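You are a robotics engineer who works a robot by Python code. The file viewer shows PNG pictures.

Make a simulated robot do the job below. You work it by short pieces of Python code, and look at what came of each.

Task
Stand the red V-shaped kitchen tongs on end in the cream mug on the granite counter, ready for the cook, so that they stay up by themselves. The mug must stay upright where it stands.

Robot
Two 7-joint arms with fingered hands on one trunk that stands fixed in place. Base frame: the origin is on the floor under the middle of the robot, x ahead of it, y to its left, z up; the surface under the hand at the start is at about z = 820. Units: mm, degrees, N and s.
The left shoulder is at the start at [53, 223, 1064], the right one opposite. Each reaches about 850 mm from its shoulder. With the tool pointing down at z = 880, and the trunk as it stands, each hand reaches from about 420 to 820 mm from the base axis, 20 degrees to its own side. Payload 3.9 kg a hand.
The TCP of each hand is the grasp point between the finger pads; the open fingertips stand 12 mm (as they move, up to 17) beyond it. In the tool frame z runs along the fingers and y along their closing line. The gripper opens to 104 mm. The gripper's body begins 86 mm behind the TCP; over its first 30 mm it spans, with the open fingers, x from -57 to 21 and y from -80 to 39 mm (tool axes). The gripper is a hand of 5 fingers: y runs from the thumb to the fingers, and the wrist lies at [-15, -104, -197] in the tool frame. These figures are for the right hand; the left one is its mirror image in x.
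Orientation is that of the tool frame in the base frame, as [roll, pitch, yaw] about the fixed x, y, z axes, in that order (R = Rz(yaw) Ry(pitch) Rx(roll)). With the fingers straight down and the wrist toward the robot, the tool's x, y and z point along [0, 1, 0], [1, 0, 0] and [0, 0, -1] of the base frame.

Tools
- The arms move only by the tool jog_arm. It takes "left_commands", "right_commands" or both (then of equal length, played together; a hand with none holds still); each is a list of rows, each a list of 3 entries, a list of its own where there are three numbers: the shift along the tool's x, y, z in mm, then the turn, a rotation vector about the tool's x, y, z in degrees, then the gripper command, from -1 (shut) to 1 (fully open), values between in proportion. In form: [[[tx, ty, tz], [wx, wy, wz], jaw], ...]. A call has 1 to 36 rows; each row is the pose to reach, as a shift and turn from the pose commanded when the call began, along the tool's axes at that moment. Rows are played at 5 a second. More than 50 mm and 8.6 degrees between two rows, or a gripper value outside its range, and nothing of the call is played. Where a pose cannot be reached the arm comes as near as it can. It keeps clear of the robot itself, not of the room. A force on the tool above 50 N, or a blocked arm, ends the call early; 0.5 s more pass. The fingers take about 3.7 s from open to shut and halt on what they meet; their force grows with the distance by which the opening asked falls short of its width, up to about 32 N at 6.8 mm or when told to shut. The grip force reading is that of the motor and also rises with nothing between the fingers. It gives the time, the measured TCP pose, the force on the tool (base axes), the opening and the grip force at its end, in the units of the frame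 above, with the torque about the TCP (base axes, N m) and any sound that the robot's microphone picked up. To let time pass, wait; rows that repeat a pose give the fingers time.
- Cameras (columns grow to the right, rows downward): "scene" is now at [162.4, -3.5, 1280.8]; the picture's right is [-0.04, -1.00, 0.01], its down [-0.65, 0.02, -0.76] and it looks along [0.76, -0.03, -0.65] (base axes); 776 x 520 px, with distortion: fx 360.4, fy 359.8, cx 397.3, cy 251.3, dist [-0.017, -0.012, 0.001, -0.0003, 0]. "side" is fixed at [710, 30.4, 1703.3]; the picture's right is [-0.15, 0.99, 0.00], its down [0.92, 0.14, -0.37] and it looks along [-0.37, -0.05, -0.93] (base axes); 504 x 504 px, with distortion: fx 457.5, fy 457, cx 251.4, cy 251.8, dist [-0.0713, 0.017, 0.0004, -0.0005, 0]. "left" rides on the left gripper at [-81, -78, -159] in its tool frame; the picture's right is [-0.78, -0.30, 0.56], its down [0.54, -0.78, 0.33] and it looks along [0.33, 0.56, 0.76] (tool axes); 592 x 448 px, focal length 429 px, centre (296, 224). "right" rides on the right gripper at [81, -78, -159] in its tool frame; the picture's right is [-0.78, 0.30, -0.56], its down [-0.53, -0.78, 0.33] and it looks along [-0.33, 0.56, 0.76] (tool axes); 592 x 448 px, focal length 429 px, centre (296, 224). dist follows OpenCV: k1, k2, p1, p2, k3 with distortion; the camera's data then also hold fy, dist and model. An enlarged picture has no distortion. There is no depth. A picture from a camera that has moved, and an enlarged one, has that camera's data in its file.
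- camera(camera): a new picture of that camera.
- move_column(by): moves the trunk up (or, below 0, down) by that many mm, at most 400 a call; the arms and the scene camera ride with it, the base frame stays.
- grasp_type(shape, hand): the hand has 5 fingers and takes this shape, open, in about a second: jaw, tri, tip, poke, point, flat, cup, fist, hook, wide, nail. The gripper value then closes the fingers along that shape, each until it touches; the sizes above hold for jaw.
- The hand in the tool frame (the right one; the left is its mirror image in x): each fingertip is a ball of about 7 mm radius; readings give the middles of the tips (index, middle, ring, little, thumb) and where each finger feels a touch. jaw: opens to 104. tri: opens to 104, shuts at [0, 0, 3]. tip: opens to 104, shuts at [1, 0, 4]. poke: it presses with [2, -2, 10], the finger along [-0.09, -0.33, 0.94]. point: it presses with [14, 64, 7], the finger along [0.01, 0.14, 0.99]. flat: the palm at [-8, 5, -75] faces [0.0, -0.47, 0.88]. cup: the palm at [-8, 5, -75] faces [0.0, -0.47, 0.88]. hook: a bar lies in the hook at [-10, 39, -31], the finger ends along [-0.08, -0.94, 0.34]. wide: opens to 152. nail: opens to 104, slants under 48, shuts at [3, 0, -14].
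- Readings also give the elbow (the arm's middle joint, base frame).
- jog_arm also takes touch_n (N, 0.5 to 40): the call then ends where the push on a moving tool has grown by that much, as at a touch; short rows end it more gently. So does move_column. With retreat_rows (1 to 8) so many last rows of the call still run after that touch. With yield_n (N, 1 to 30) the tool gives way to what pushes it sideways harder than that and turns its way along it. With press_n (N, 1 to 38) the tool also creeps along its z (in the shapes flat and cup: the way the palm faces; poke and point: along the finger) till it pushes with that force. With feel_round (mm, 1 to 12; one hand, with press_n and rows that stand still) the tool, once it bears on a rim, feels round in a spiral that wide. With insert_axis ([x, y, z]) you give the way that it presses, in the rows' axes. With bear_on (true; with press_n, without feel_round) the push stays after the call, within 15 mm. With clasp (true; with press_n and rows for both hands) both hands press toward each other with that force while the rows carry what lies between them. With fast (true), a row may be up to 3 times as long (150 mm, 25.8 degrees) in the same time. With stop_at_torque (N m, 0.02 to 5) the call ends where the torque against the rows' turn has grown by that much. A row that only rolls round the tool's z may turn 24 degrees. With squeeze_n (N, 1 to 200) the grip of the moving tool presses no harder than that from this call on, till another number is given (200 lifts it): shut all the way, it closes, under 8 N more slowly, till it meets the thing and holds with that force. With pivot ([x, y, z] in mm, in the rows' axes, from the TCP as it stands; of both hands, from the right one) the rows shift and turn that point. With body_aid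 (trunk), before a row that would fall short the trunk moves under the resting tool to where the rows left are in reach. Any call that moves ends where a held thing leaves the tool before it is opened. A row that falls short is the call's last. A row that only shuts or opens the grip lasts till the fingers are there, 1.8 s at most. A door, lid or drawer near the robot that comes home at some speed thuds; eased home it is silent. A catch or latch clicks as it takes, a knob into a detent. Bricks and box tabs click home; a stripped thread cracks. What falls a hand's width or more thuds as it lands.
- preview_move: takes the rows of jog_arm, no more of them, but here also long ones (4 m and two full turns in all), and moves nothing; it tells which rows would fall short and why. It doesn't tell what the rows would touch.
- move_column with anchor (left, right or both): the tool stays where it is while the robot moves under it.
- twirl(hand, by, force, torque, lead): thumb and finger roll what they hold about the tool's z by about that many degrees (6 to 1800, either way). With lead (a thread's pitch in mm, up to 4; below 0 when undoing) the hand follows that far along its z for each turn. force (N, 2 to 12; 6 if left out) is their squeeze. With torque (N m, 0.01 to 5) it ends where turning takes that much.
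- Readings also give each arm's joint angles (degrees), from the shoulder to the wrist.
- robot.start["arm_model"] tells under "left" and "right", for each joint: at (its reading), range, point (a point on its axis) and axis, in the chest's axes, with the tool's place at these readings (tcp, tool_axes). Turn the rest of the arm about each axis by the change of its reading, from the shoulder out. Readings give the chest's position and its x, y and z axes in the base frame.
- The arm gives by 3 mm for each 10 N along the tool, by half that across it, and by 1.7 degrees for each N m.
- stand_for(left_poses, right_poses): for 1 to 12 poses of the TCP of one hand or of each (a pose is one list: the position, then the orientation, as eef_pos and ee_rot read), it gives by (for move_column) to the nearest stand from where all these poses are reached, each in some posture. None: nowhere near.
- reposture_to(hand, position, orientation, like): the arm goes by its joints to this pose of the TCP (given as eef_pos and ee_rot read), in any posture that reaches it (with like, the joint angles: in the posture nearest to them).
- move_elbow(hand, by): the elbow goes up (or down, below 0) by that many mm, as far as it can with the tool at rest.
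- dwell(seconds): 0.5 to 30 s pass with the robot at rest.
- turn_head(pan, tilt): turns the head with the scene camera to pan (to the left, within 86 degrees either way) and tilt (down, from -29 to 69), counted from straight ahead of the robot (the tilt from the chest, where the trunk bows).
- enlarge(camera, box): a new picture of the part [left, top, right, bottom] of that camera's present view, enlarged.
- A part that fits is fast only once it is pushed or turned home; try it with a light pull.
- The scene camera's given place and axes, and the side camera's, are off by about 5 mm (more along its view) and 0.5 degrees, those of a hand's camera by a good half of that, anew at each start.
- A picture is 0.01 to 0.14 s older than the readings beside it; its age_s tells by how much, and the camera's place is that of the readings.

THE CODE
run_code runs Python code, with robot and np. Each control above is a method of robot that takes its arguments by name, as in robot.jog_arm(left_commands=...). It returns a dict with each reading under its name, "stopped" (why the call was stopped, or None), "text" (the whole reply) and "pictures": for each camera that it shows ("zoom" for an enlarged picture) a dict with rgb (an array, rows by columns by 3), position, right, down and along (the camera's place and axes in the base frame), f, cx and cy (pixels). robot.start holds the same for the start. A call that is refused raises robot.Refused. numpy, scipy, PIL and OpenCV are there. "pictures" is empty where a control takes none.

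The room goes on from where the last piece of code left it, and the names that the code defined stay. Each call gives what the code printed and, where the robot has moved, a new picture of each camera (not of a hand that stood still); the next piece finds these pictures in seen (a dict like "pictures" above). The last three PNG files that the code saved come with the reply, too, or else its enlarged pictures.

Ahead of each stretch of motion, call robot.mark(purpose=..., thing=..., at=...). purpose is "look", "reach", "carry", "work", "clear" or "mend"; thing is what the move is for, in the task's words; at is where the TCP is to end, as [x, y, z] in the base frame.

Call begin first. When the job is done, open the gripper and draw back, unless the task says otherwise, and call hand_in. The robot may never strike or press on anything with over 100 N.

Request:
begin()

```text
The code runs in /workdir/runs/start0.
clock: 0.0
left_eef_pos: [565.0, 269.2, 1044.4]
left_ee_rot: [-180.0, 0.0, 89.9]
left_wrist_force: [0.0, -0.6, 0.5]
left_moment: [-0.02, 0.0, -0.02]
left_finger_gap: 103.7
left_grip_force: 0.0
left_shape: jaw
left_fingertips: [[-6.6, 57.9, 2.7], [11.0, 58.9, 3.9], [28.3, 59.9, 0.3], [43.1, 56.5, -19.0], [0.4, -59.1, 1.6]]
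left_joint angles: [82.6, 36.8, -28.5, 97.5, 49.9, -112.4, 29.7]
left_elbow: [317.3, 411.5, 1007.5]
right_eef_pos: [570.7, -246.3, 1084.2]
right_ee_rot: [-179.9, -0.1, 90.0]
right_wrist_force: [-0.2, -0.5, 0.4]
right_moment: [0.01, 0.0, -0.01]
right_finger_gap: 103.7
right_grip_force: 0.0
right_shape: jaw
right_fingertips: [[6.0, 58.1, 2.9], [-10.4, 59.2, 3.2], [-28.6, 58.7, -0.5], [-42.8, 57.2, -18.6], [0.3, -59.3, 1.9]]
right_joint angles: [106.7, 44.6, -60.2, 91.9, -110.1, 98.7, -139.6]
right_elbow: [293.8, -442.6, 1108.9]
trunk travel left (down, up): [-187.0, 205.0]
chest position: [16.6, 0.7, 1068.2]
chest axes: [[0.9884, -0.0002, -0.1521], [0.0002, 1.0, 0.0], [0.1521, -0.0001, 0.9884]]
head pan, tilt: [-2.1, 32.0]
at 0 s; pictures: scene, right, left, side
```

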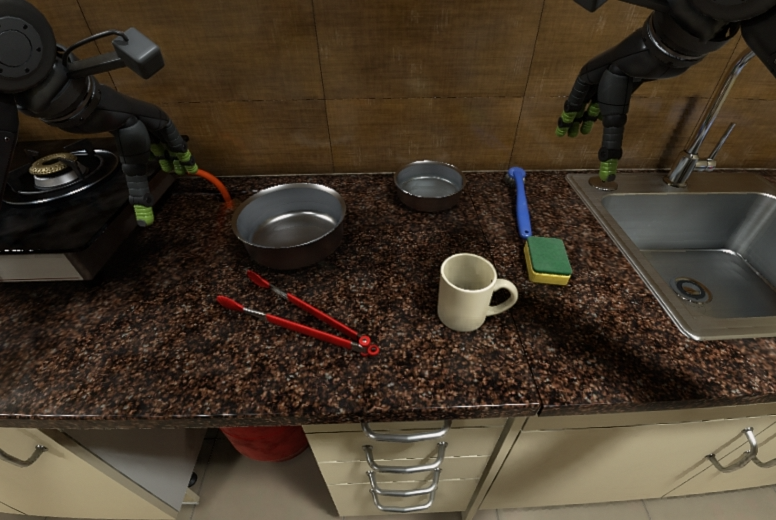

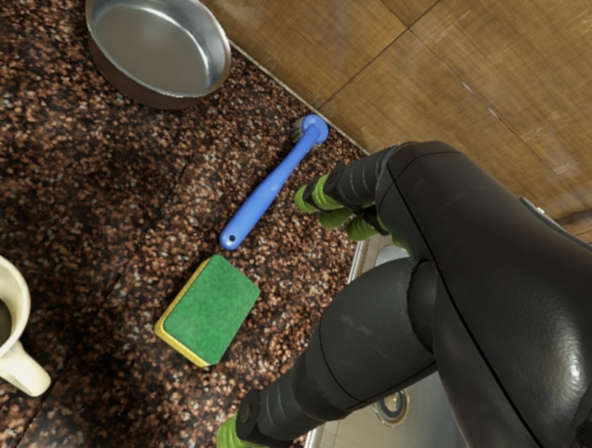

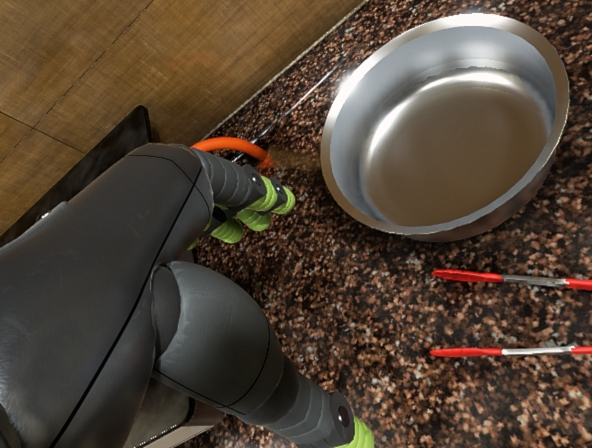

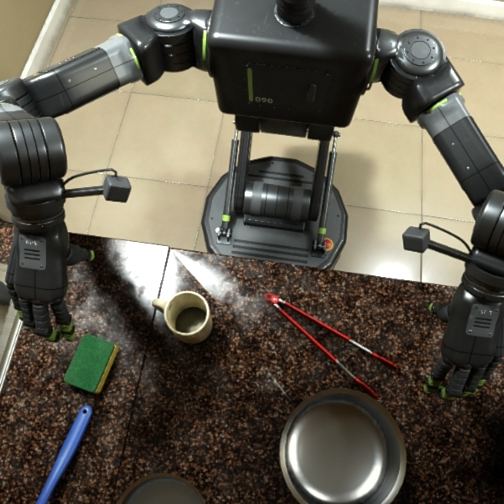

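```python
from PIL import Image
import json
print(robot.start.keys())
print(robot.start['arm_model'])
for k,v in robot.start['pictures'].items():
    print(k,{a:b for a,b in v.items() if a!='rgb'})
Z={}
Z['st']=robot.enlarge(camera='scene',box=[205,245,395,372])['pictures']['zoom']
Z['sm']=robot.enlarge(camera='scene',box=[415,240,545,340])['pictures']['zoom']
Z['dt']=robot.enlarge(camera='side',box=[255,270,405,420])['pictures']['zoom']
for k,v in Z.items():
    print(k,v['rgb'].shape,{a:b for a,b in v.items() if a!='rgb'})
```

```text
dict_keys(['stopped', 'text', 'clock', 'left_eef_pos', 'left_ee_rot', 'left_wrist_force', 'left_moment', 'left_finger_gap', 'left_grip_force', 'left_shape', 'left_fingertips', 'left_joint angles', 'left_elbow', 'right_eef_pos', 'right_ee_rot', 'right_wrist_force', 'right_moment', 'right_finger_gap', 'right_grip_force', 'right_shape', 'right_fingertips', 'right_joint angles', 'right_elbow', 'trunk travel left (down, up)', 'chest position', 'chest axes', 'head pan, tilt', 'pictures', 'arm_model'])
{'left': {'at': [82.64, 36.76, -28.51, 97.53, 49.92, -112.42, 29.67], 'range': [[-66.0, 170.0], [-23.0, 147.0], [-147.0, 147.0], [2.0, 144.0], [-164.0, 164.0], [-115.0, 115.0], [-172.0, 172.0]], 'point': [[37.4, 153.6, 0.3], [37.4, 223.1, 0.3], [115.5, 281.9, -9.6], [305.6, 411.5, -15.9], [350.1, 378.1, 65.7], [409.0, 284.0, 238.8], [448.4, 284.0, 200.5]], 'axis': [[0.0, -1.0, 0.0], [0.1257, 0.0, 0.9921], [-0.7948, -0.5985, 0.1007], [0.4618, -0.704, -0.5396], [-0.2862, 0.4575, -0.8419], [-0.345, -0.8689, -0.3549], [-0.7172, 0.0002, 0.6969]], 'slides': [False, False, False, False, False, False, False], 'tcp': [542.4, 269.0, 60.0], 'tool_axes': [[0.0001, 1.0, -0.0002], [0.9882, -0.0001, 0.1534], [0.1534, -0.0002, -0.9882]]}, 'right': {'at': [106.73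, 44.61, -60.19, 91.92, -110.09, 98.73, -139.58], 'range': [[-66.0, 170.0], [-23.0, 147.0], [-147.0, 147.0], [2.0, 144.0], [-164.0, 164.0], [-115.0, 115.0], [-172.0, 172.0]], 'point': [[37.4, -153.5, 0.4], [37.4, -223.0, 0.4], [104.3, -292.0, 20.7], [269.4, -440.7, 81.1], [323.5, -392.3, 148.1], [409.0, -260.5, 280.8], [448.4, -260.5, 242.4]], 'axis': [[0.0, -1.0, 0.0], [0.2901, 0.0, -0.957], [0.6813, -0.7022, 0.2066], [-0.5858, -0.3539, 0.7291], [0.4158, 0.641, 0.6452], [-0.4521, 0.7612, -0.4649], [0.7169, 0.0, -0.6972]], 'slides': [False, False, False, False, False, False, False], 'tcp': [542.4, -245.5, 101.8], 'tool_axes': [[0.0, 1.0, -0.0001], [0.9882, 0.0, 0.1529], [0.1529, -0.0001, -0.9882]]}}
scene {'position': array([ 162.4,   -3.5, 1280.8]), 'right': array([-0.037 , -0.9993,  0.0056]), 'down': array([-0.6522,  0.0199, -0.7578]), 'along': array([ 0.7571, -0.0317, -0.6525]), 'f': 360.4, 'cx': 397.3, 'cy': 251.3, 'fy': 359.8, 'dist': array([-0.017 , -0.012 ,  0.001 , -0.0003,  0.    ]), 'model': 'radial', 'age_s': 0.119}
right {'position': array([ 491.7, -166. , 1244.2]), 'right': array([ 0.2956, -0.7765,  0.5565]), 'down': array([-0.7786, -0.5334, -0.3307]), 'along': array([ 0.5536, -0.3355, -0.7622]), 'f': 429.2, 'cx': 296.0, 'cy': 224.0, 'age_s': 0.123}
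left {'position': array([ 485.4,  187.2, 1203.8]), 'right': array([-0.2978, -0.7758, -0.5563]), 'down': array([-0.7774,  0.5352, -0.3303]), 'along': array([ 0.554 ,  0.3342, -0.7625]), 'f': 429.2, 'cx': 296.0, 'cy': 224.0, 'age_s': 0.13}
side {'position': array([ 710. ,   30.4, 1703.3]), 'right': array([-0.1464,  0.9892,  0.    ]), 'down': array([ 0.9179,  0.1358, -0.3729]), 'along': array([-0.3689, -0.0546, -0.9279]), 'f': 457.5, 'cx': 251.4, 'cy': 251.8, 'fy': 457.0, 'dist': array([-0.0713,  0.017 ,  0.0004, -0.0005,  0.    ]), 'model': 'radial', 'age_s': 0.132}
st (519, 776, 3) {'position': array([ 162.4,   -3.5, 1280.8]), 'right': array([-0.037 , -0.9993,  0.0056]), 'down': array([-0.6522,  0.0199, -0.7578]), 'along': array([ 0.7571, -0.0317, -0.6525]), 'f': 1460.5, 'cx': 785.0, 'cy': 26.2, 'age_s': 0.119}
sm (519, 776, 3) {'position': array([ 162.4,   -3.5, 1280.8]), 'right': array([-0.037 , -0.9993,  0.0056]), 'down': array([-0.6522,  0.0199, -0.7578]), 'along': array([ 0.7571, -0.0317, -0.6525]), 'f': 1861.0, 'cx': -41.0, 'cy': 58.9, 'age_s': 0.119}
dt (504, 504, 3) {'position': array([ 710. ,   30.4, 1703.3]), 'right': array([-0.1464,  0.9892,  0.    ]), 'down': array([ 0.9179,  0.1358, -0.3729]), 'along': array([-0.3689, -0.0546, -0.9279]), 'f': 1505.9, 'cx': -11.4, 'cy': -60.1, 'age_s': 0.132}
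at 0 s; pictures: 002_zoom.png, 003_zoom.png, 004_zoom.png
```

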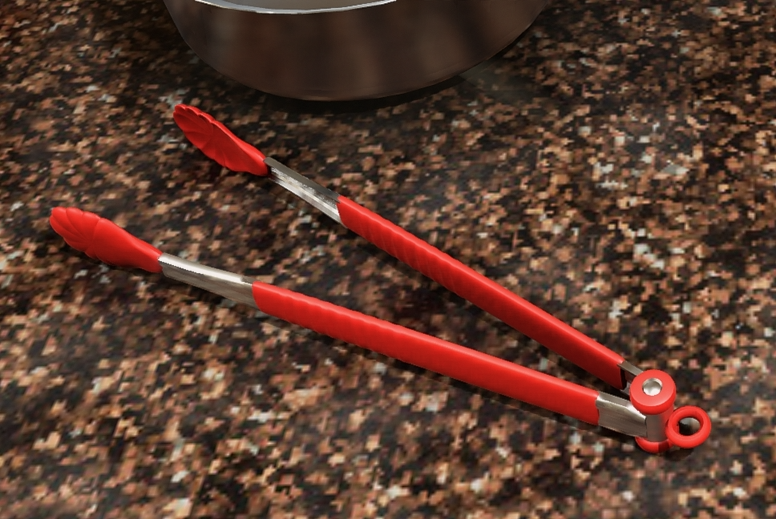

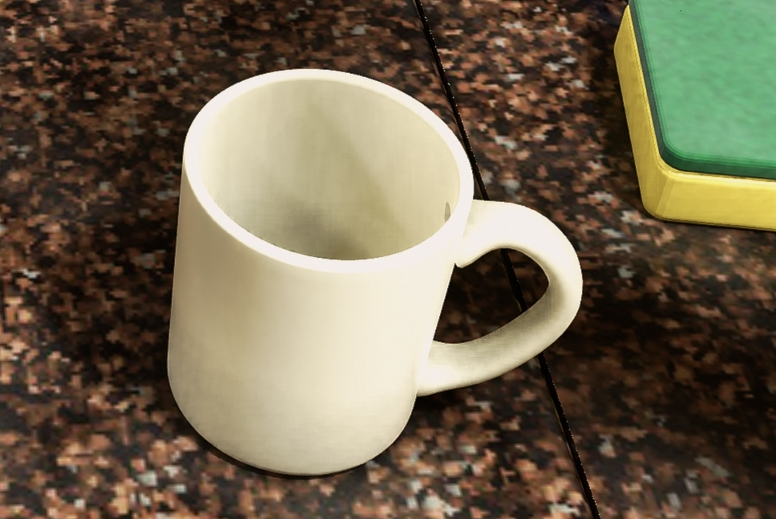

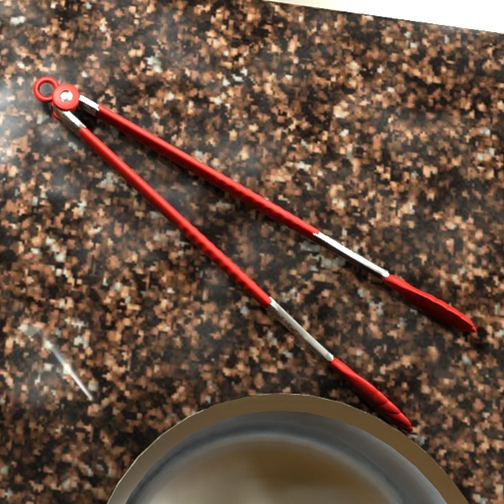

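```python
Z['dm']=robot.enlarge(camera='side',box=[140,272,225,357])['pictures']['zoom']
Z['lt']=robot.enlarge(camera='left',box=[412,240,592,376])['pictures']['zoom']
Z['sh']=robot.enlarge(camera='scene',box=[295,295,395,362])['pictures']['zoom']
def ray(c,u,v):
    if 'dist' in c:
        import cv2
        K=np.array([[c['f'],0,c['cx']],[0,c['fy'],c['cy']],[0,0,1]])
        x,y=cv2.undistortPoints(np.array([[[u,v]]],float),K,np.array(c['dist']))[0,0]
    else:
        x,y=(u-c['cx'])/c['f'],(v-c['cy'])/c['f']
    d=np.array(c['along'])+x*np.array(c['right'])+y*np.array(c['down'])
    return np.array(c['position']),d/np.linalg.norm(d)
def tri(*obs):
    A=np.zeros((3,3));b=np.zeros(3);rs=[]
    for c,u,v in obs:
        o,d=ray(c,u,v);M=np.eye(3)-np.outer(d,d);A+=M;b+=M@o;rs.append((o,M))
    p=np.linalg.solve(A,b)
    return p.round(1),[round(float(np.linalg.norm(M@(p-o))),1) for o,M in rs]
def onz(c,u,v,z):
    o,d=ray(c,u,v);return (o+d*(z-o[2])/d[2]).round(1)
def proj(c,p):
    q=np.array(p)-c['position'];z=q@c['along'];x=q@c['right']/z;y=q@c['down']/z
    if 'dist' in c:
        k1,k2,p1,p2,k3=c['dist'];r=x*x+y*y;s=1+k1*r+k2*r*r
        x,y=x*s+2*p1*x*y+p2*(r+2*x*x),y*s+p1*(r+2*y*y)+2*p2*x*y
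    return np.stack([c['cx']+c['f']*x,c['cy']+c.get('fy',c['f'])*y],-1)
np.set_printoptions(suppress=True,precision=3,linewidth=160)
print('rivet',tri((Z['st'],652,386),(Z['dt'],66,96)))
print('ring',tri((Z['st'],688,427),(Z['dt'],45,89)))
print('near tip',tri((Z['st'],51,216),(Z['dt'],477,331)))
print('far tip',tri((Z['st'],175,110),(Z['dt'],412,431)))
print('near grip end top',tri((Z['st'],254,282),(Z['dt'],317,234)))
print('far grip end top',tri((Z['st'],339,195),(Z['dt'],271,302)))
print('near head start top',tri((Z['st'],161,254),(Z['dt'],389,275)))
print('far head start top',tri((Z['st'],267,157),(Z['dt'],333,359)))
print('near grip start top',tri((Z['st'],598,392),(Z['dt'],98,107)))
print('far grip start top',tri((Z['st'],622,359),(Z['dt'],81,128)))
```

```text
rivet (array([464.3,  34.1, 857.8]), [5.3, 5.3])
ring (array([457.5,  21.8, 843. ]), [4.9, 4.9])
near tip (array([562.8, 277.2, 844.1]), [6.0, 6.0])
far tip (array([621. , 243.7, 845.4]), [5.6, 5.6])
near grip end top (array([522.2, 185.6, 849.1]), [5.1, 5.1])
far grip end top (array([564. , 162. , 850.8]), [5.5, 5.5])
near head start top (array([539.3, 226.6, 846.6]), [6.0, 6.0])
far head start top (array([589.6, 197.9, 847.3]), [6.3, 6.3])
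near grip start top (array([466.6,  53.4, 851.9]), [5.4, 5.4])
far grip start top (array([480.4,  45.4, 851.8]), [5.1, 5.1])
at 0 s; pictures: 005_zoom.png, 006_zoom.png, 007_zoom.png
```

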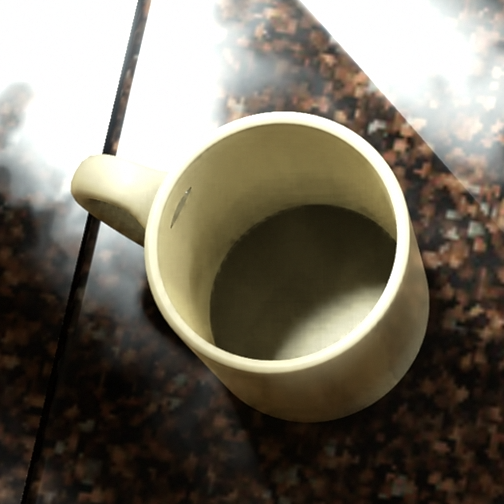

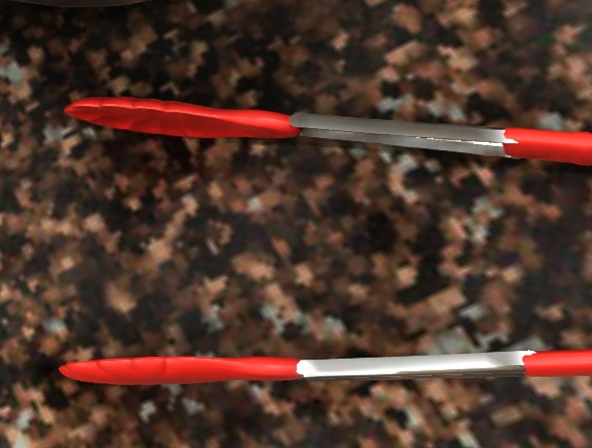

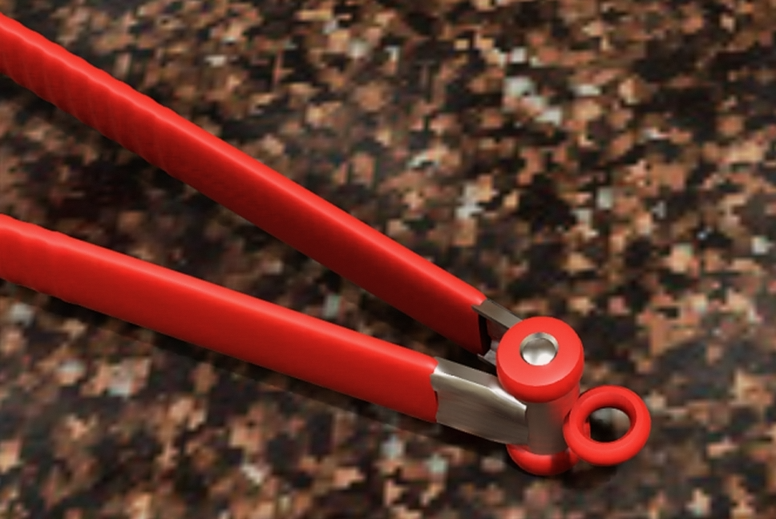

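```python
for n,a,b,c in [('near tip',(51,216),(477,331),(60,371)),('far tip',(175,110),(412,431),(65,110)),('near grip end',(254,282),(317,234),(526,357)),('far grip end',(339,195),(271,302),(505,132)),('near head',(161,254),(389,275),(299,365)),('far head',(267,157),(333,359),(291,118))]:
    print(n,'S+L',tri((Z['st'],*a),(Z['lt'],*c)),'D+L',tri((Z['dt'],*b),(Z['lt'],*c)))
import cv2
P0=robot.start['pictures']
T={}
T['scene']=[robot.enlarge(camera='scene',box=b)['pictures']['zoom'] for b in ([130,230,400,410],[330,230,600,410],[330,150,600,330],[130,150,400,330])]
T['side']=[robot.enlarge(camera='side',box=b)['pictures']['zoom'] for b in ([50,260,250,460],[230,270,430,470],[70,304,270,504])]
T['left']=[P0['left']];T['right']=[P0['right']]
def ortho(c,z,x0=380,x1=850,y0=-330,y1=400,s=1.5):
    xs=np.arange(x1,x0,-1/s);ys=np.arange(y1,y0,-1/s)
    X,Y=np.meshgrid(xs,ys,indexing='ij');Pp=np.stack([X,Y,np.full_like(X,z)],-1)
    uv=proj(c,Pp).astype(np.float32)
    return cv2.remap(np.ascontiguousarray(c['rgb']),uv[...,0],uv[...,1],cv2.INTER_LINEAR),Pp
ims=[ortho(c,825)[0] for c in (T['scene'][0],T['side'][1],T['left'][0],T['right'][0])]
Image.fromarray(np.vstack([np.hstack(ims[:2]),np.hstack(ims[2:])])).save('o.png')
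```

```text
near tip S+L (array([566.1, 274.6, 839.8]), [1.4, 1.4]) D+L (array([562.6, 275.7, 856.1]), [3.8, 3.8])
far tip S+L (array([623.9, 241.4, 841.4]), [1.9, 1.9]) D+L (array([619.7, 244.4, 852.2]), [3.1, 3.1])
near grip end S+L (array([526.6, 183.6, 843.3]), [1.0, 1.0]) D+L (array([524.1, 185.9, 867.1]), [1.5, 1.5])
far grip end S+L (array([568.9, 160. , 844.4]), [1.6, 1.6]) D+L (array([564.3, 164. , 863.7]), [1.5, 1.5])
near head S+L (array([544.1, 224.4, 840.5]), [1.1, 1.1]) D+L (array([540.5, 225.3, 866. ]), [2.8, 2.8])
far head S+L (array([594.7, 195.6, 840.9]), [1.9, 1.9]) D+L (array([589. , 199.1, 860.1]), [2.7, 2.7])
at 0 s; pictures: none, as the robot has not moved
```

View /workdir/runs/start0/o.png

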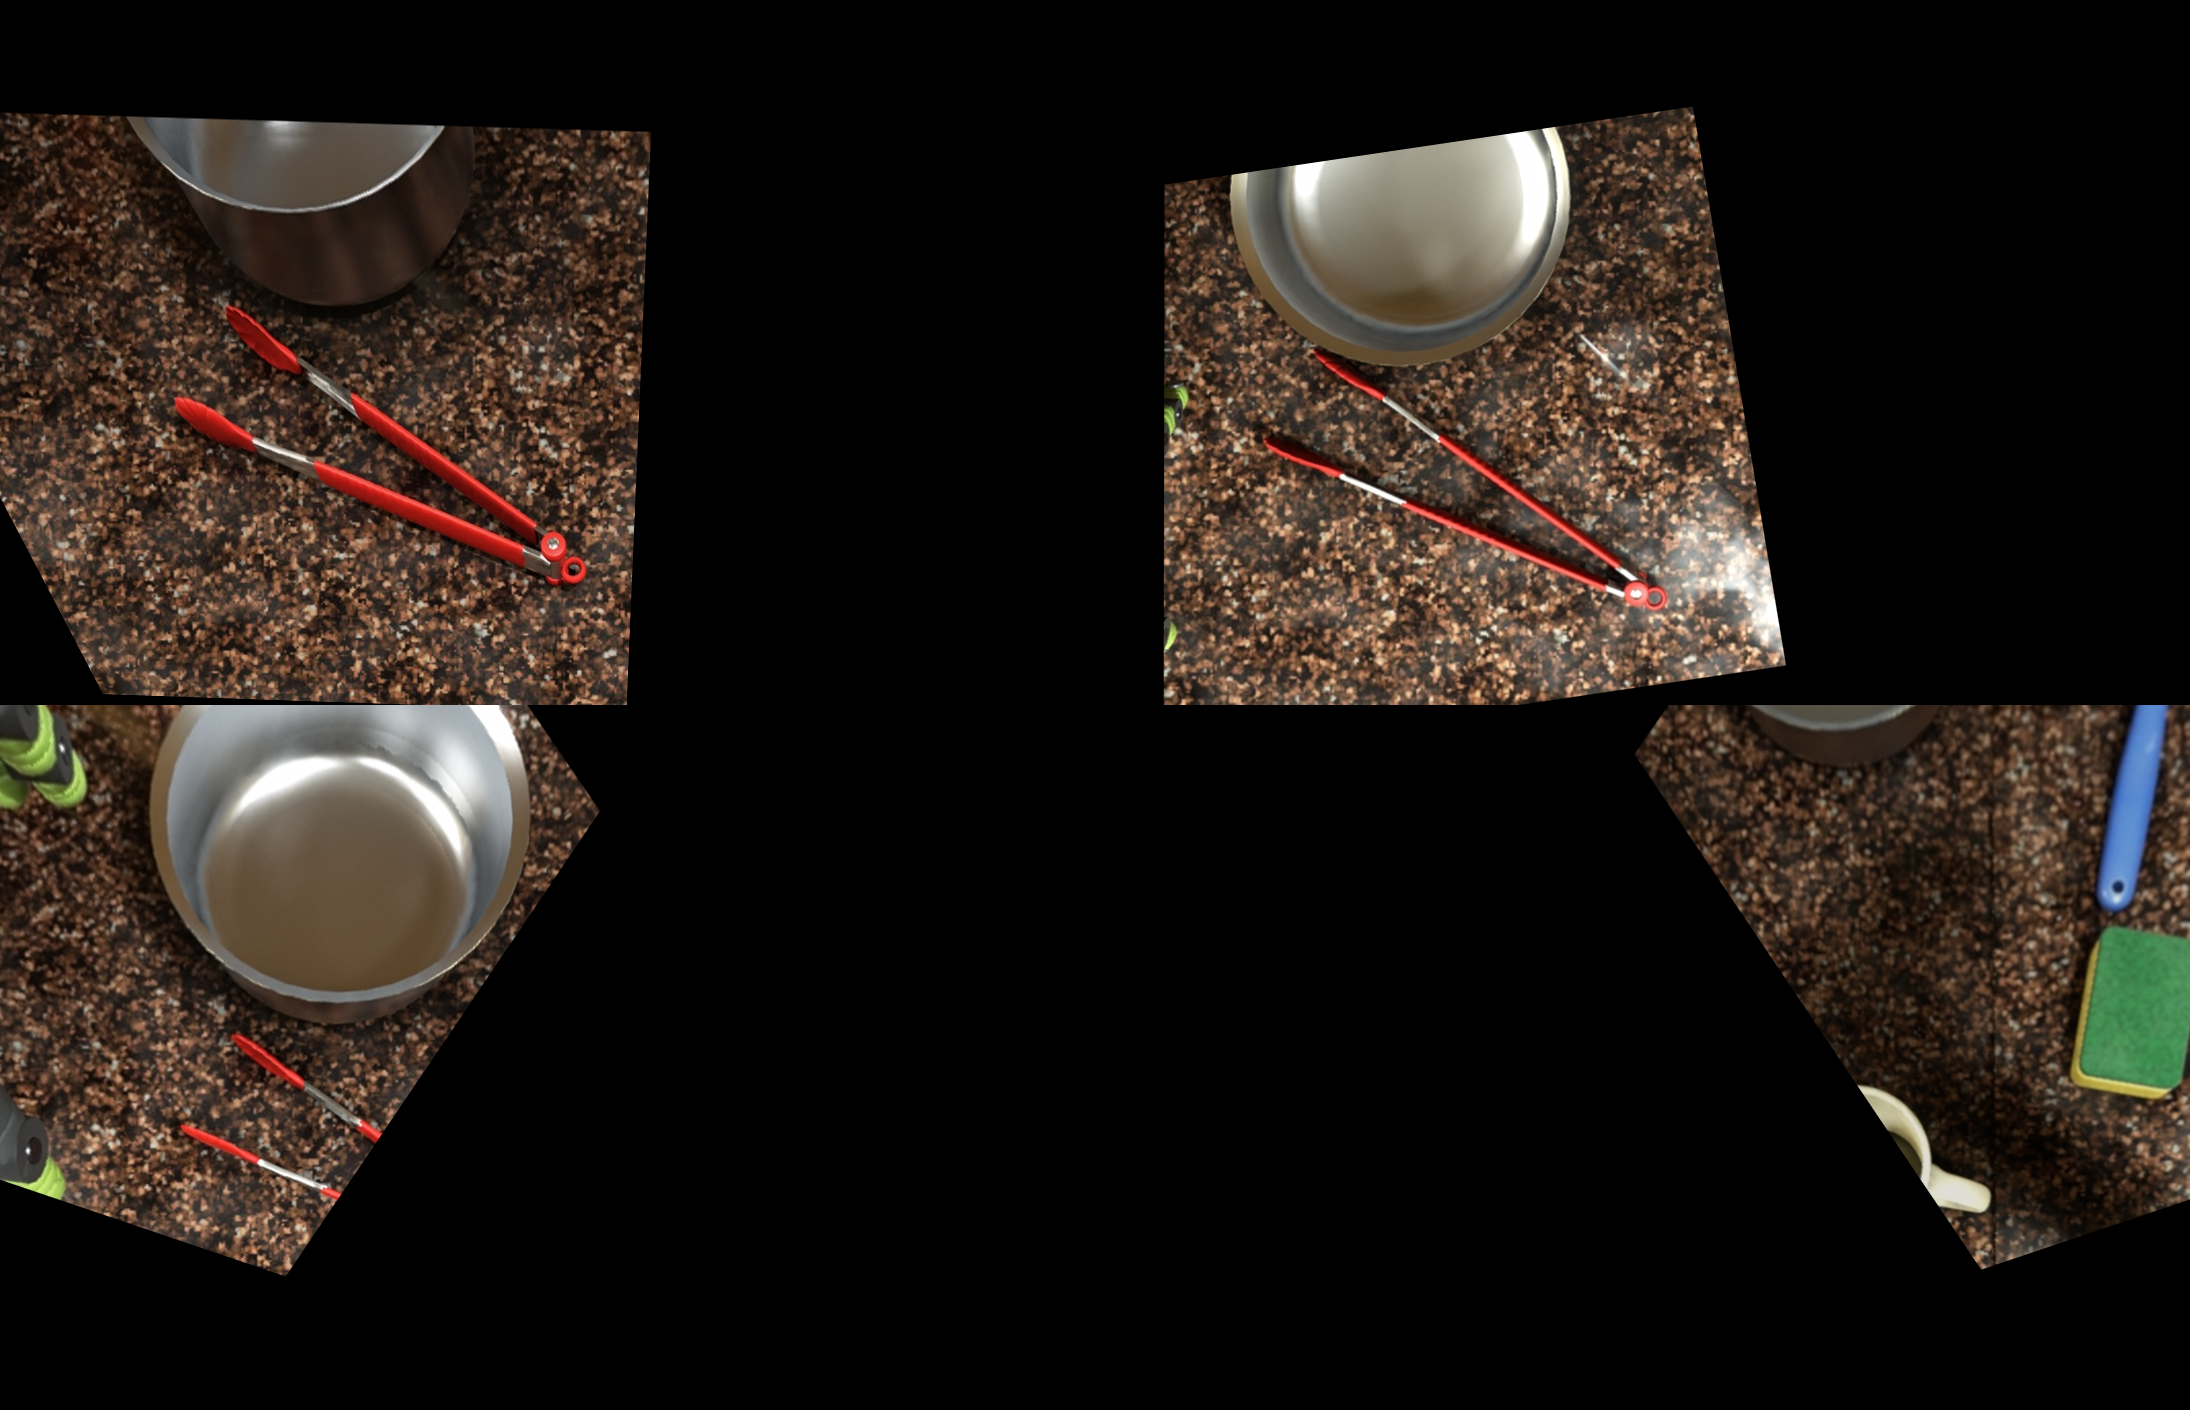

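```python
from scipy.spatial.transform import Rotation as Rot
from scipy.optimize import least_squares
import itertools
z0=825
O={k:[(c,)+ortho(c,z0) for c in v] for k,v in T.items()}
def g(im): 
    a=cv2.cvtColor(im,cv2.COLOR_RGB2GRAY).astype(np.float32);return cv2.GaussianBlur(a,(0,0),1.0)-cv2.GaussianBlur(a,(0,0),8)
def match(ka,A,kb,B,step=40,h=22,S=36):
    ca,ia,Pp=A;cb,ib,_=B;ga,gb=g(ia),g(ib);va=ia.sum(-1)>0;vb=ib.sum(-1)>0;out=[]
    for r in range(h+S,ga.shape[0]-h-S,step):
        for c in range(h+S,ga.shape[1]-h-S,step):
            if va[r-h:r+h+1,c-h:c+h+1].mean()<.99 or vb[r-h:r+h+1,c-h:c+h+1].mean()<.99: continue
            m=cv2.matchTemplate(gb[r-h-S:r+h+S+1,c-h-S:c+h+S+1],ga[r-h:r+h+1,c-h:c+h+1],cv2.TM_CCOEFF_NORMED)
            i,j=np.unravel_index(m.argmax(),m.shape)
            if m[i,j]<.7 or not(0<i<2*S and 0<j<2*S): continue
            di=(m[i-1,j]-m[i+1,j])/(2*(m[i-1,j]-2*m[i,j]+m[i+1,j]));dj=(m[i,j-1]-m[i,j+1])/(2*(m[i,j-1]-2*m[i,j]+m[i,j+1]))
            pa=Pp[r,c];pb=pa+np.array([-(i+di-S),-(j+dj-S),0])/1.5
            out.append((ka,np.array(ca['position']),pa,kb,np.array(cb['position']),pb))
    return out
M=[]
for ka,kb in itertools.combinations(O,2):
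    mm=[m for A in O[ka] for B in O[kb] for m in match(ka,A,kb,B)]
    if mm:
        d=np.array([m[5]-m[2] for m in mm]);print(ka,kb,len(mm),np.median(d,0))
    M+=mm
names=['scene','side','left','right']
ia=np.array([names.index(m[0]) for m in M]);ib=np.array([names.index(m[3]) for m in M])
oa,pa,ob,pb=[np.array([m[i] for m in M]) for i in (1,2,4,5)]
def hit(x,i,o,p):
    D=x[:24].reshape(4,6);d=Rot.from_rotvec(D[i,3:],degrees=True).apply(p-o);o=o+D[i,:3]
    return o+d*((x[24]-o[:,2])/d[:,2])[:,None]
sig=np.array([[4,4,5,.35,.35,.35],[4,4,7,.35,.35,.35],[2,2,3,.2,.2,.2],[2,2,3,.2,.2,.2]]).ravel()
ok=np.ones(len(M),bool);x=np.r_[np.zeros(24),825]
for th in (3,1.5,.8,.6):
    f=lambda x:np.r_[((hit(x,ia,oa,pa)-hit(x,ib,ob,pb))[ok,:2]/0.7).ravel(),x[:24]/sig]
    s=least_squares(f,x);x=s.x
    e=np.linalg.norm(hit(x,ia,oa,pa)-hit(x,ib,ob,pb),axis=1);ok=e<th
print(x[:24].reshape(4,6),x[24],ok.sum(),np.median(e),np.sqrt(np.linalg.inv(s.jac.T@s.jac)[24,24]))
CAL=x.copy()
def cal(c,k):
    D=CAL[:24].reshape(4,6)[names.index(k)];R=Rot.from_rotvec(D[3:],degrees=True);c=dict(c)
    c['position']=c['position']+D[:3]
    for a in ('right','down','along'): c[a]=R.apply(c[a])
    return c
C={k:cal(v,{'s':'scene','d':'side','l':'left'}[k[0]]) for k,v in Z.items()}
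for n,a,b in [('rivet',(652,386),(66,96)),('ring',(688,427),(45,89)),('near tip',(51,216),(477,331)),('far tip',(175,110),(412,431)),('near grip end',(254,282),(317,234)),('far grip end',(339,195),(271,302)),('near head',(161,254),(389,275)),('far head',(267,157),(333,359)),('n start',(598,392),(98,107)),('f start',(622,359),(81,128))]:
    print(n,tri((C['st'],*a),(C['dt'],*b)))
```

```text
scene side 561 [-5.675 10.746  0.   ]
scene left 101 [0.97 2.8  0.  ]
scene right 104 [-6.163  6.703  0.   ]
side left 30 [ 5.128 -7.649  0.   ]
side right 135 [ 2.212 -6.091  0.   ]
[[ 4.043 -0.296 -4.9    0.459  0.323  0.13 ]
 [ 2.985 -2.723 -3.34  -0.215 -0.227  0.033]
 [-0.589  0.739 -0.085 -0.092  0.027  0.245]
 [-1.168  0.016  2.463  0.052 -0.109 -0.257]] 818.1674179221836 868 0.12064075878868967 3.3068353934597305
rivet (array([468.7,  33.2, 847.8]), [0.2, 0.2])
ring (array([461.8,  20.8, 832.7]), [0.2, 0.2])
near tip (array([566.7, 277.5, 835.8]), [0.6, 0.6])
far tip (array([625.4, 244.2, 836.4]), [0.3, 0.3])
near grip end (array([526.2, 185.5, 840.4]), [0.2, 0.2])
far grip end (array([568.4, 161.9, 841.7]), [0.2, 0.2])
near head (array([543.2, 226.8, 838.1]), [0.7, 0.7])
far head (array([594. , 198. , 838.2]), [1.1, 1.1])
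n start (array([470.9,  52.6, 842.1]), [0.3, 0.3])
f start (array([484.8,  44.6, 841.8]), [0.0, 0.0])
at 0 s; pictures: none, as the robot has not moved
```

```python
def fitc(obs,x0):
    def f(x):
        r=[]
        for c,pts in obs:
            for u,v in pts:
                o,d=ray(c,u,v);p=o+d*(x[2]-o[2])/d[2];r.append(np.linalg.norm(p[:2]-x[:2])-x[3])
        return r
    s=least_squares(f,x0);return s.x,np.abs(s.fun).max()
print('mug outer',fitc([(C['sm'],[(305,69),(184,155),(473,188),(350,273),(230,88),(420,106),(238,239)]),(C['dm'],[(280,111),(145,247),(411,238),(277,373)])],[490,-100,920,40]))
print('mug inner',fitc([(C['sm'],[(305,79),(199,157),(459,186),(347,259)]),(C['dm'],[(280,124),(159,247),(397,238),(277,360)])],[490,-100,920,40]))
Ls=cal(P0['left'],'left');Ss=cal(P0['scene'],'scene');Ds=cal(P0['side'],'side')
print('pot',fitc([(Ls,[(321,150),(480,13),(569,85),(410,235),(350,210),(375,55)]),(Ss,[(232,222),(347,207),(298,183),(280,250)]),(Ds,[(279,452),(406,460),(340,391)])],[720,180,880,100]))
print('mug base front',onz(C['sm'],300,474,820))
print('inner bottom',[onz(C['dm'],u,v,826) for u,v in [(322,204),(210,310),(395,240),(240,236)]])
```

```text
mug outer (array([ 534.437, -118.119,  912.345,   39.921]), np.float64(0.706308327893538))
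mug inner (array([ 534.593, -118.201,  912.529,   35.859]), np.float64(0.7182999076758918))
pot (array([727.966, 176.768, 889.024, 104.766]), np.float64(3.754400809097831))
mug base front [ 498.2 -115.6  820. ]
inner bottom [array([ 500.8, -121.5,  826. ]), array([ 541.5, -151.2,  826. ]), array([509.4, -95.1, 826. ]), array([ 515.6, -146.5,  826. ])]
at 0 s; pictures: none, as the robot has not moved
```

```python
from scipy.spatial.transform import Slerp
MUG=np.array([534.5,-118.2]);H=np.array([468.7,33.2,833]);ax=np.array([127.3,227.7,0]);ax/=np.linalg.norm(ax)
def frame(x,z):
    x=np.array(x,float);z=np.array(z,float);x/=np.linalg.norm(x);z-=x*(x@z);z/=np.linalg.norm(z)
    return Rot.from_matrix(np.c_[x,np.cross(z,x),z])
def pose(r,h='left'): return np.array(r[h+'_eef_pos']),Rot.from_euler('xyz',r[h+'_ee_rot'],degrees=True)
def rows(cur,ps):
    p0,R0=cur
    return [[R0.inv().apply(np.array(p)-p0).tolist(),(R0.inv()*R).as_rotvec(degrees=True).tolist(),float(j)] for p,R,j in ps]
Rg=frame(ax,[0,0,-1]);G=H+110*ax;G[2]=837
for hand in ('left','right'):
  cur=pose(robot.start,hand)
  for sx in (-1,1):
    for az in ((-90,-60,-30) if hand=='left' else (0,30,60,90)):
        zz=np.array([np.cos(np.radians(az)),np.sin(np.radians(az)),0]);Rf=frame([0,0,sx],zz)
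        zf=980 if sx<0 else 955
        ps=[(G+[0,0,60],Rg,.4),(G,Rg,.4),(G+[0,0,80],Rg,-1),(np.r_[MUG,zf+115],Rf,-1),(np.r_[MUG,zf],Rf,-1),(np.r_[MUG,zf]-80*zz,Rf,-1)]
        try:
            r=robot.preview_move(**{hand+'_commands':rows(cur,ps)});print(hand,sx,az,round(np.degrees((Rg.inv()*Rf).magnitude())),r['text'][:600],'\n')
        except robot.Refused as e: print(hand,sx,az,'refused',e)
```

```text
left -1 -90 94 every row is in reach
left fingertips at the last pose, as now bent (base frame): [[591.0, -41.0, 987.0], [592.0, -42.0, 970.0], [593.0, -38.0, 953.0], [590.0, -19.0, 938.0], [474.0, -41.0, 981.0]] 

left -1 -60 104 every row is in reach
left fingertips at the last pose, as now bent (base frame): [[544.0, -23.0, 987.0], [546.0, -23.0, 970.0], [545.0, -19.0, 953.0], [532.0, -4.0, 938.0], [443.0, -81.0, 981.0]] 

left -1 -30 120 every row is in reach
left fingertips at the last pose, as now bent (base frame): [[495.0, -30.0, 987.0], [496.0, -30.0, 970.0], [493.0, -27.0, 953.0], [475.0, -20.0, 938.0], [436.0, -131.0, 981.0]] 

left 1 -90 159 every row is in reach
left fingertips at the last pose, as now bent (base frame): [[475.0, -42.0, 950.0], [474.0, -43.0, 967.0], [473.0, -39.0, 984.0], [476.0, -20.0, 999.0], [592.0, -40.0, 956.0]] 

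left 1 -60 139 every row is in reach
left fingertips at the last pose, as now bent (base frame): [[444.0, -81.0, 950.0], [444.0, -82.0, 967.0], [441.0, -79.0, 984.0], [434.0, -61.0, 999.0], [545.0, -21.0, 956.0]] 

left 1 -30 120 every row is in reach
left fingertips at the last pose, as now bent (base frame): [[437.0, -130.0, 950.0], [437.0, -132.0, 967.0], [433.0, -131.0, 984.0], [418.0, -119.0, 999.0], [495.0, -29.0, 956.0]] 

right -1 0 138 right hand would fall short: row 4, 5, 6 (row 4: joint 5 at its end (1 is at the shoulder); short by 73.0 mm and 34.0 degrees; the last pose is in reach with the trunk moved by 50.0 mm; with body_aid the robot looks for a place from which the rows are in reach)
right fingertips at the last pose, as now bent (base frame): [[456.0, -60.0, 976.0], [457.0, -59.0, 993.0], [453.0, -59.0, 1010.0], [434.0, -61.0, 1025.0], [455.0, -177.0, 982.0]] 

right -1 30 158 right hand would fall short: row 4, 5, 6 (row 4: joint 5 at its end (1 is at the shoulder); short by 135.0 mm and 70.0 degrees; another posture of the arm reaches the last pose; with body_aid the robot looks for a place from which the rows are in reach)
right fingertips at the last pose, as now bent (base frame): [[437.0, -106.0, 976.0], [438.0, -105.0, 993.0], [434.0, -106.0, 1010.0], [419.0, -118.0, 1025.0], [495.0, -208.0, 982.0]] 

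right -1 60 179 right hand would fall short: row 4, 5, 6 (row 4: joint 5 at its end (1 is at the shoulder); short by 173.0 mm and 103.0 degrees; another posture of the arm reaches the last pose; with body_aid the robot looks for a place from which the rows are in reach)
right fingertips at the last pose, as now bent (base frame): [[444.0, -155.0, 976.0], [444.0, -154.0, 993.0], [442.0, -157.0, 1010.0], [434.0, -175.0, 1025.0], [545.0, -215.0, 982.0]] 

right -1 90 159 right hand would fall short: row 4, 5, 6 (row 4: joint 3, 6 at its end (1 is at the shoulder); short by 190.0 mm and 100.0 degrees; the last pose is in reach with the trunk moved by -100.0 mm; with body_aid the robot looks for a place from which the rows are in reach)
right fingertips at the last pose, as now bent (base frame): [[475.0, -195.0, 976.0], [474.0, -194.0, 993.0], [474.0, -198.0, 1010.0], [476.0, -217.0, 1025.0], [592.0, -196.0, 982.0]] 

right 1 0 105 every row is in reach
right fingertips at the last pose, as now bent (base frame): [[456.0, -176.0, 963.0], [457.0, -177.0, 946.0], [453.0, -177.0, 929.0], [434.0, -175.0, 914.0], [455.0, -59.0, 957.0]] 

right 1 30 94 right hand would fall short: row 5, 6 (row 5: joint 3, 5 at its end (1 is at the shoulder); short by 58.0 mm and 0.0 degrees; the last pose is in reach with the trunk moved by 50.0 mm; with body_aid the robot looks for a place from which the rows are in reach)
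right fingertips at the last pose, as now bent (base frame): [[495.0, -206.0, 963.0], [497.0, -207.0, 946.0], [493.0, -209.0, 929.0], [476.0, -217.0, 914.0], [436.0, -106.0, 957.0]] 

right 1 60 90 every row is in reach
right fingertips at the last pose, as now bent (base frame): [[545.0, -213.0, 963.0], [546.0, -213.0, 946.0], [544.0, -216.0, 929.0], [533.0, -232.0, 914.0], [443.0, -156.0, 957.0]] 

right 1 90 94 every row is in reach
right fingertips at the last pose, as now bent (base frame): [[591.0, -195.0, 963.0], [592.0, -194.0, 946.0], [592.0, -198.0, 929.0], [590.0, -217.0, 914.0], [474.0, -196.0, 957.0]]
at 0 s; pictures: scene, side
```

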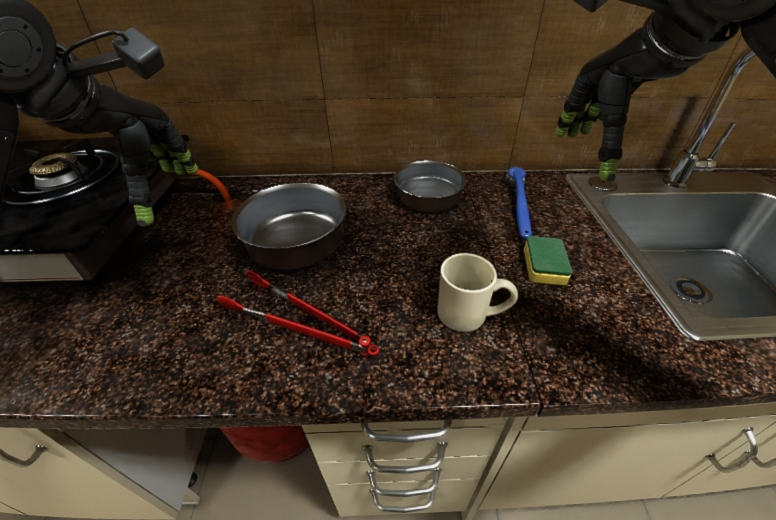

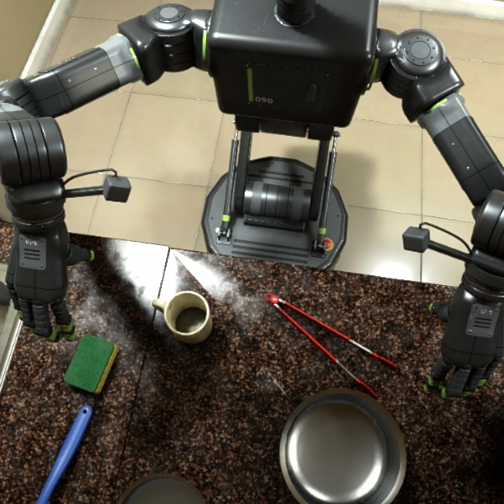

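```python
def ease(t): return t*t*(3-2*t)
def seg(a,b,n,j0,j1=None):
    j1=j0 if j1 is None else j1
    sl=Slerp([0,1],Rot.concatenate([a[1],b[1]]))
    return [(a[0]+(np.array(b[0])-a[0])*ease(t),sl(ease(t)),j0+(j1-j0)*t) for t in np.arange(1,n+1)/n]
CUR=pose(robot.start)
def go(ps,**kw):
    global CUR,last
    last=robot.jog_arm(left_commands=rows(CUR,ps),**kw)
    CUR=(np.array(ps[-1][0]),ps[-1][1]) if not last['stopped'] else pose(last)
    print('stopped:',last['stopped']);print('\n'.join(l for l in last['text'].split('\n') if not l.startswith('right_')))
    return last
G=H+108*ax;G[2]=837
pre=G+[0,0,48]
robot.mark(purpose='reach',thing='red tongs',at=G.tolist())
r=go(seg(CUR,(pre,Rg),12,1,.4));print(pre,Rg.as_euler('xyz',degrees=True))
```

```text
stopped: None
clock: 3.5
left_eef_pos: [519.3, 126.8, 887.0]
left_ee_rot: [-179.8, -0.1, 60.8]
left_wrist_force: [-1.1, -0.1, -0.5]
left_moment: [0.01, -0.02, 0.02]
left_finger_gap: 72.1
left_grip_force: 0.1
left_shape: jaw
left_fingertips: [[-5.9, 44.7, 4.5], [10.5, 43.3, 4.4], [27.0, 43.7, 0.0], [41.5, 45.4, -14.8], [-0.2, -43.4, 3.2]]
left_joint angles: [67.0, 37.6, -45.0, 112.7, 55.6, -88.0, 26.9]
left_elbow: [289.7, 412.2, 937.6]
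left joints allow a turn about the tool's z of: [190.0, -160.0]
trunk travel left (down, up): [-187.0, 205.0]
chest position: [16.0, -0.4, 1070.0]
chest axes: [[0.9885, 0.0, -0.151], [0.0, 1.0, 0.0003], [0.151, -0.0003, 0.9885]]
head pan, tilt: [-2.1, 32.0]
[521.402 127.468 885.   ] [180.      0.     60.792]
at 4 s; pictures: scene, left, side
```

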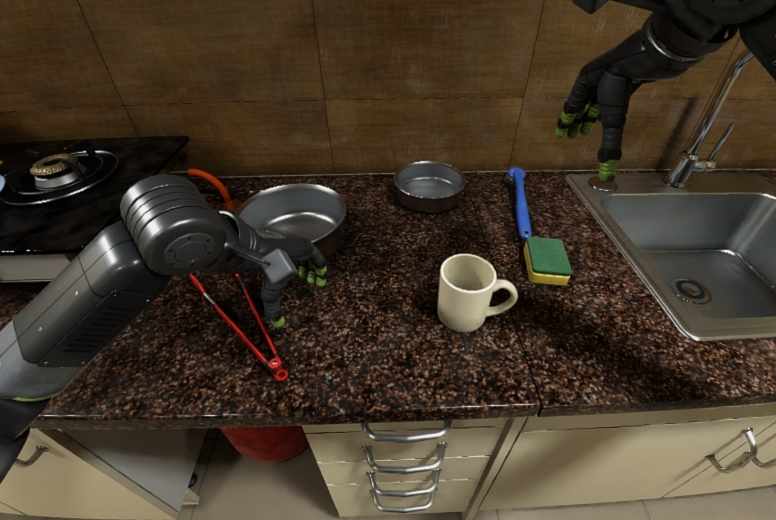

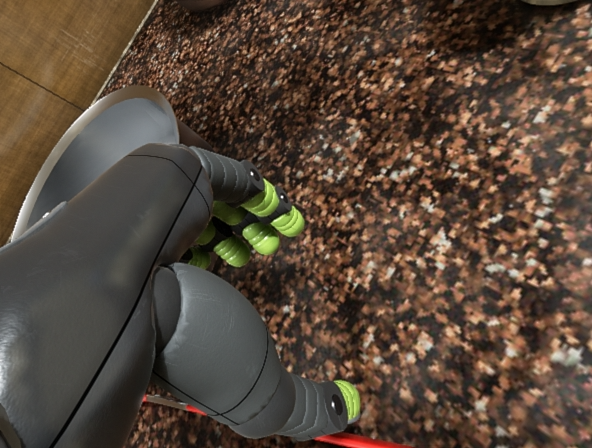

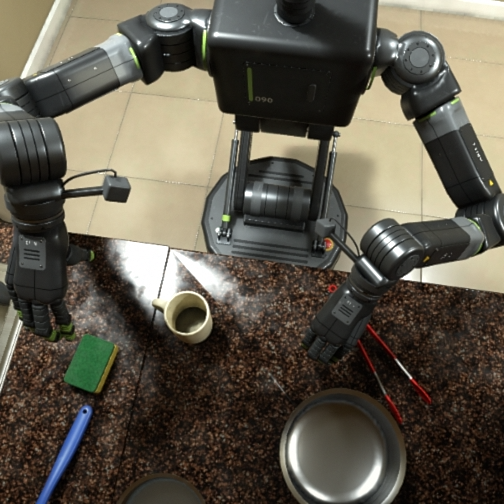

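```python
Z['s2']=robot.enlarge(camera='scene',box=[150,260,340,390])['pictures']['zoom']
Z['d2']=robot.enlarge(camera='side',box=[300,275,455,430])['pictures']['zoom']
L2=seen['left']
for k in ('s2','d2'): C[k]=cal(Z[k],{'s':'scene','d':'side'}[k[0]])
print(r['text'])
```

```text
clock: 3.5
left_eef_pos: [519.3, 126.8, 887.0]
left_ee_rot: [-179.8, -0.1, 60.8]
left_wrist_force: [-1.1, -0.1, -0.5]
left_moment: [0.01, -0.02, 0.02]
left_finger_gap: 72.1
left_grip_force: 0.1
left_shape: jaw
left_fingertips: [[-5.9, 44.7, 4.5], [10.5, 43.3, 4.4], [27.0, 43.7, 0.0], [41.5, 45.4, -14.8], [-0.2, -43.4, 3.2]]
left_joint angles: [67.0, 37.6, -45.0, 112.7, 55.6, -88.0, 26.9]
left_elbow: [289.7, 412.2, 937.6]
right_eef_pos: [570.8, -246.6, 1084.0]
right_ee_rot: [-179.8, -0.1, 90.0]
right_wrist_force: [0.4, -0.5, -0.2]
right_moment: [0.01, 0.0, -0.03]
right_finger_gap: 103.7
right_grip_force: 0.1
right_shape: jaw
right_fingertips: [[6.0, 58.1, 2.9], [-10.4, 59.2, 3.2], [-28.6, 58.7, -0.5], [-42.8, 57.2, -18.6], [0.3, -59.3, 1.9]]
right_joint angles: [106.6, 44.6, -60.3, 91.8, -110.1, 98.6, -139.6]
right_elbow: [293.8, -442.6, 1108.9]
left joints allow a turn about the tool's z of: [190.0, -160.0]
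trunk travel left (down, up): [-187.0, 205.0]
chest position: [16.0, -0.4, 1070.0]
chest axes: [[0.9885, 0.0, -0.151], [0.0, 1.0, 0.0003], [0.151, -0.0003, 0.9885]]
head pan, tilt: [-2.1, 32.0]
at 4 s; pictures: 032_zoom.png, 033_zoom.png
```

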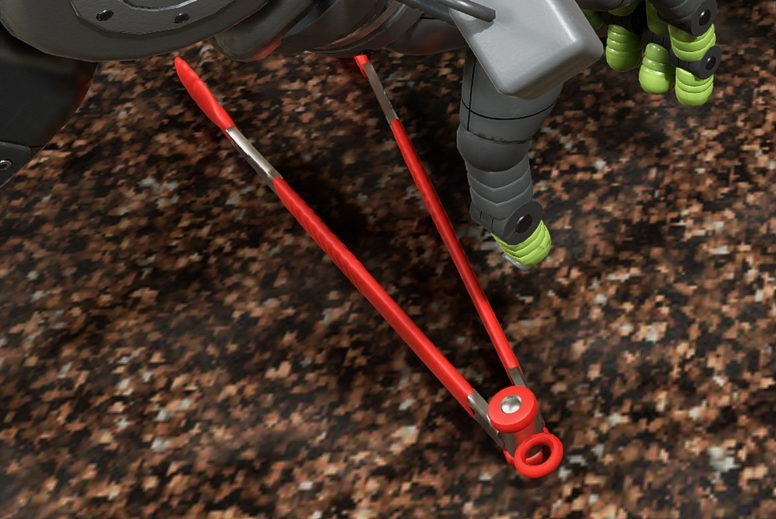

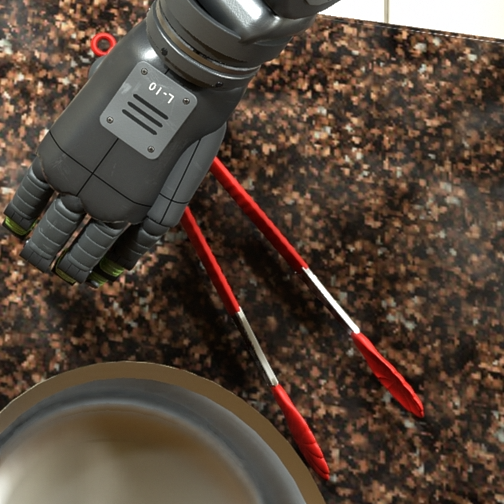

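```python
print(L2['position'],Z['s2']['position'])
B=(L2,)+ortho(L2,z0)
for k in ('scene','side','left','right'):
    mm=[m for A in O[k] for m in match(k,A,'left',B,step=24)]
    print(k,len(mm));M+=mm
ia=np.array([names.index(m[0]) for m in M]);ib=np.array([names.index(m[3]) for m in M])
oa,pa,ob,pb=[np.array([m[i] for m in M]) for i in (1,2,4,5)]
Rrel=pose(last)[1]*pose(robot.start)[1].inv()
def hit(x,i,o,p):
    D=x[:24].reshape(4,6)[i].copy();n=np.linalg.norm(o-L2['position'],axis=1)<1e-3
    if n.any(): D[n]=np.c_[Rrel.apply(D[n,:3]),Rrel.apply(D[n,3:])]+x[25:31]
    d=Rot.from_rotvec(D[:,3:],degrees=True).apply(p-o);o=o+D[:,:3]
    return o+d*((x[24]-o[:,2])/d[:,2])[:,None]
ok=np.ones(len(M),bool);x=np.r_[CAL[:25],np.zeros(6)]
for th in (3,1.5,.8,.6):
    f=lambda x:np.r_[((hit(x,ia,oa,pa)-hit(x,ib,ob,pb))[ok,:2]/0.7).ravel(),x[:24]/sig,x[25:]/np.array([.5,.5,.5,.1,.1,.1]),(x[24]-820)/4]
    s=least_squares(f,x);x=s.x
    e=np.linalg.norm(hit(x,ia,oa,pa)-hit(x,ib,ob,pb),axis=1);ok=e<th
print(x[:24].reshape(4,6),x[24:],ok.sum(),np.median(e),np.sqrt(np.linalg.inv(s.jac.T@s.jac)[24,24]))
CAL=x.copy()
C={k:cal(v,{'s':'scene','d':'side','l':'left'}[k[0]]) for k,v in Z.items()}
print('mug inner',fitc([(C['sm'],[(305,79),(199,157),(459,186),(347,259)]),(C['dm'],[(280,124),(159,247),(397,238),(277,360)])],[490,-100,920,40]))
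for n,a,b in [('ring',(538,455),(103,44)),('near tip',(177,59),(422,416)),('n grip end',(277,176),(305,268)),('f grip end',(395,118),(239,312)),('n head',(229,127),(357,333))]:
    print(n,tri((C['s2'],*a),(C['d2'],*b)))
print('rivet',onz(C['s2'],511,404,x[24]+29.6),'far tip',onz(C['d2'],327,479,x[24]+18))
```

```text
[ 413.1   93.9 1044.4] [ 161.7   -3.8 1281.7]
scene 491
side 294
left 9
right 14
[[ 5.618 -1.956 -4.746  0.461  0.321  0.14 ]
 [ 3.63  -4.365 -3.793 -0.212 -0.235  0.041]
 [ 0.272 -1.433  0.305 -0.062  0.005  0.266]
 [-0.15  -1.188  2.617  0.035 -0.124 -0.252]] [819.032  -0.585  -0.166   0.645  -0.028  -0.005   0.033] 1670 0.11528587843243926 1.9874592745826407
mug inner (array([ 535.642, -119.613,  913.249,   35.804]), np.float64(0.7183046740223062))
ring (array([428. , 142. , 834.3]), [0.0, 0.0])
near tip (array([622.2, 338. , 839. ]), [0.4, 0.4])
n grip end (array([549.7, 268.9, 842.4]), [0.1, 0.1])
f grip end (array([580.6, 231.7, 841.7]), [0.4, 0.4])
n head (array([581.6, 301.2, 837.8]), [0.2, 0.2])
rivet [439.  150.3 848.6] far tip [663.6 286.  837. ]
at 4 s; pictures: none, as the robot has not moved
```

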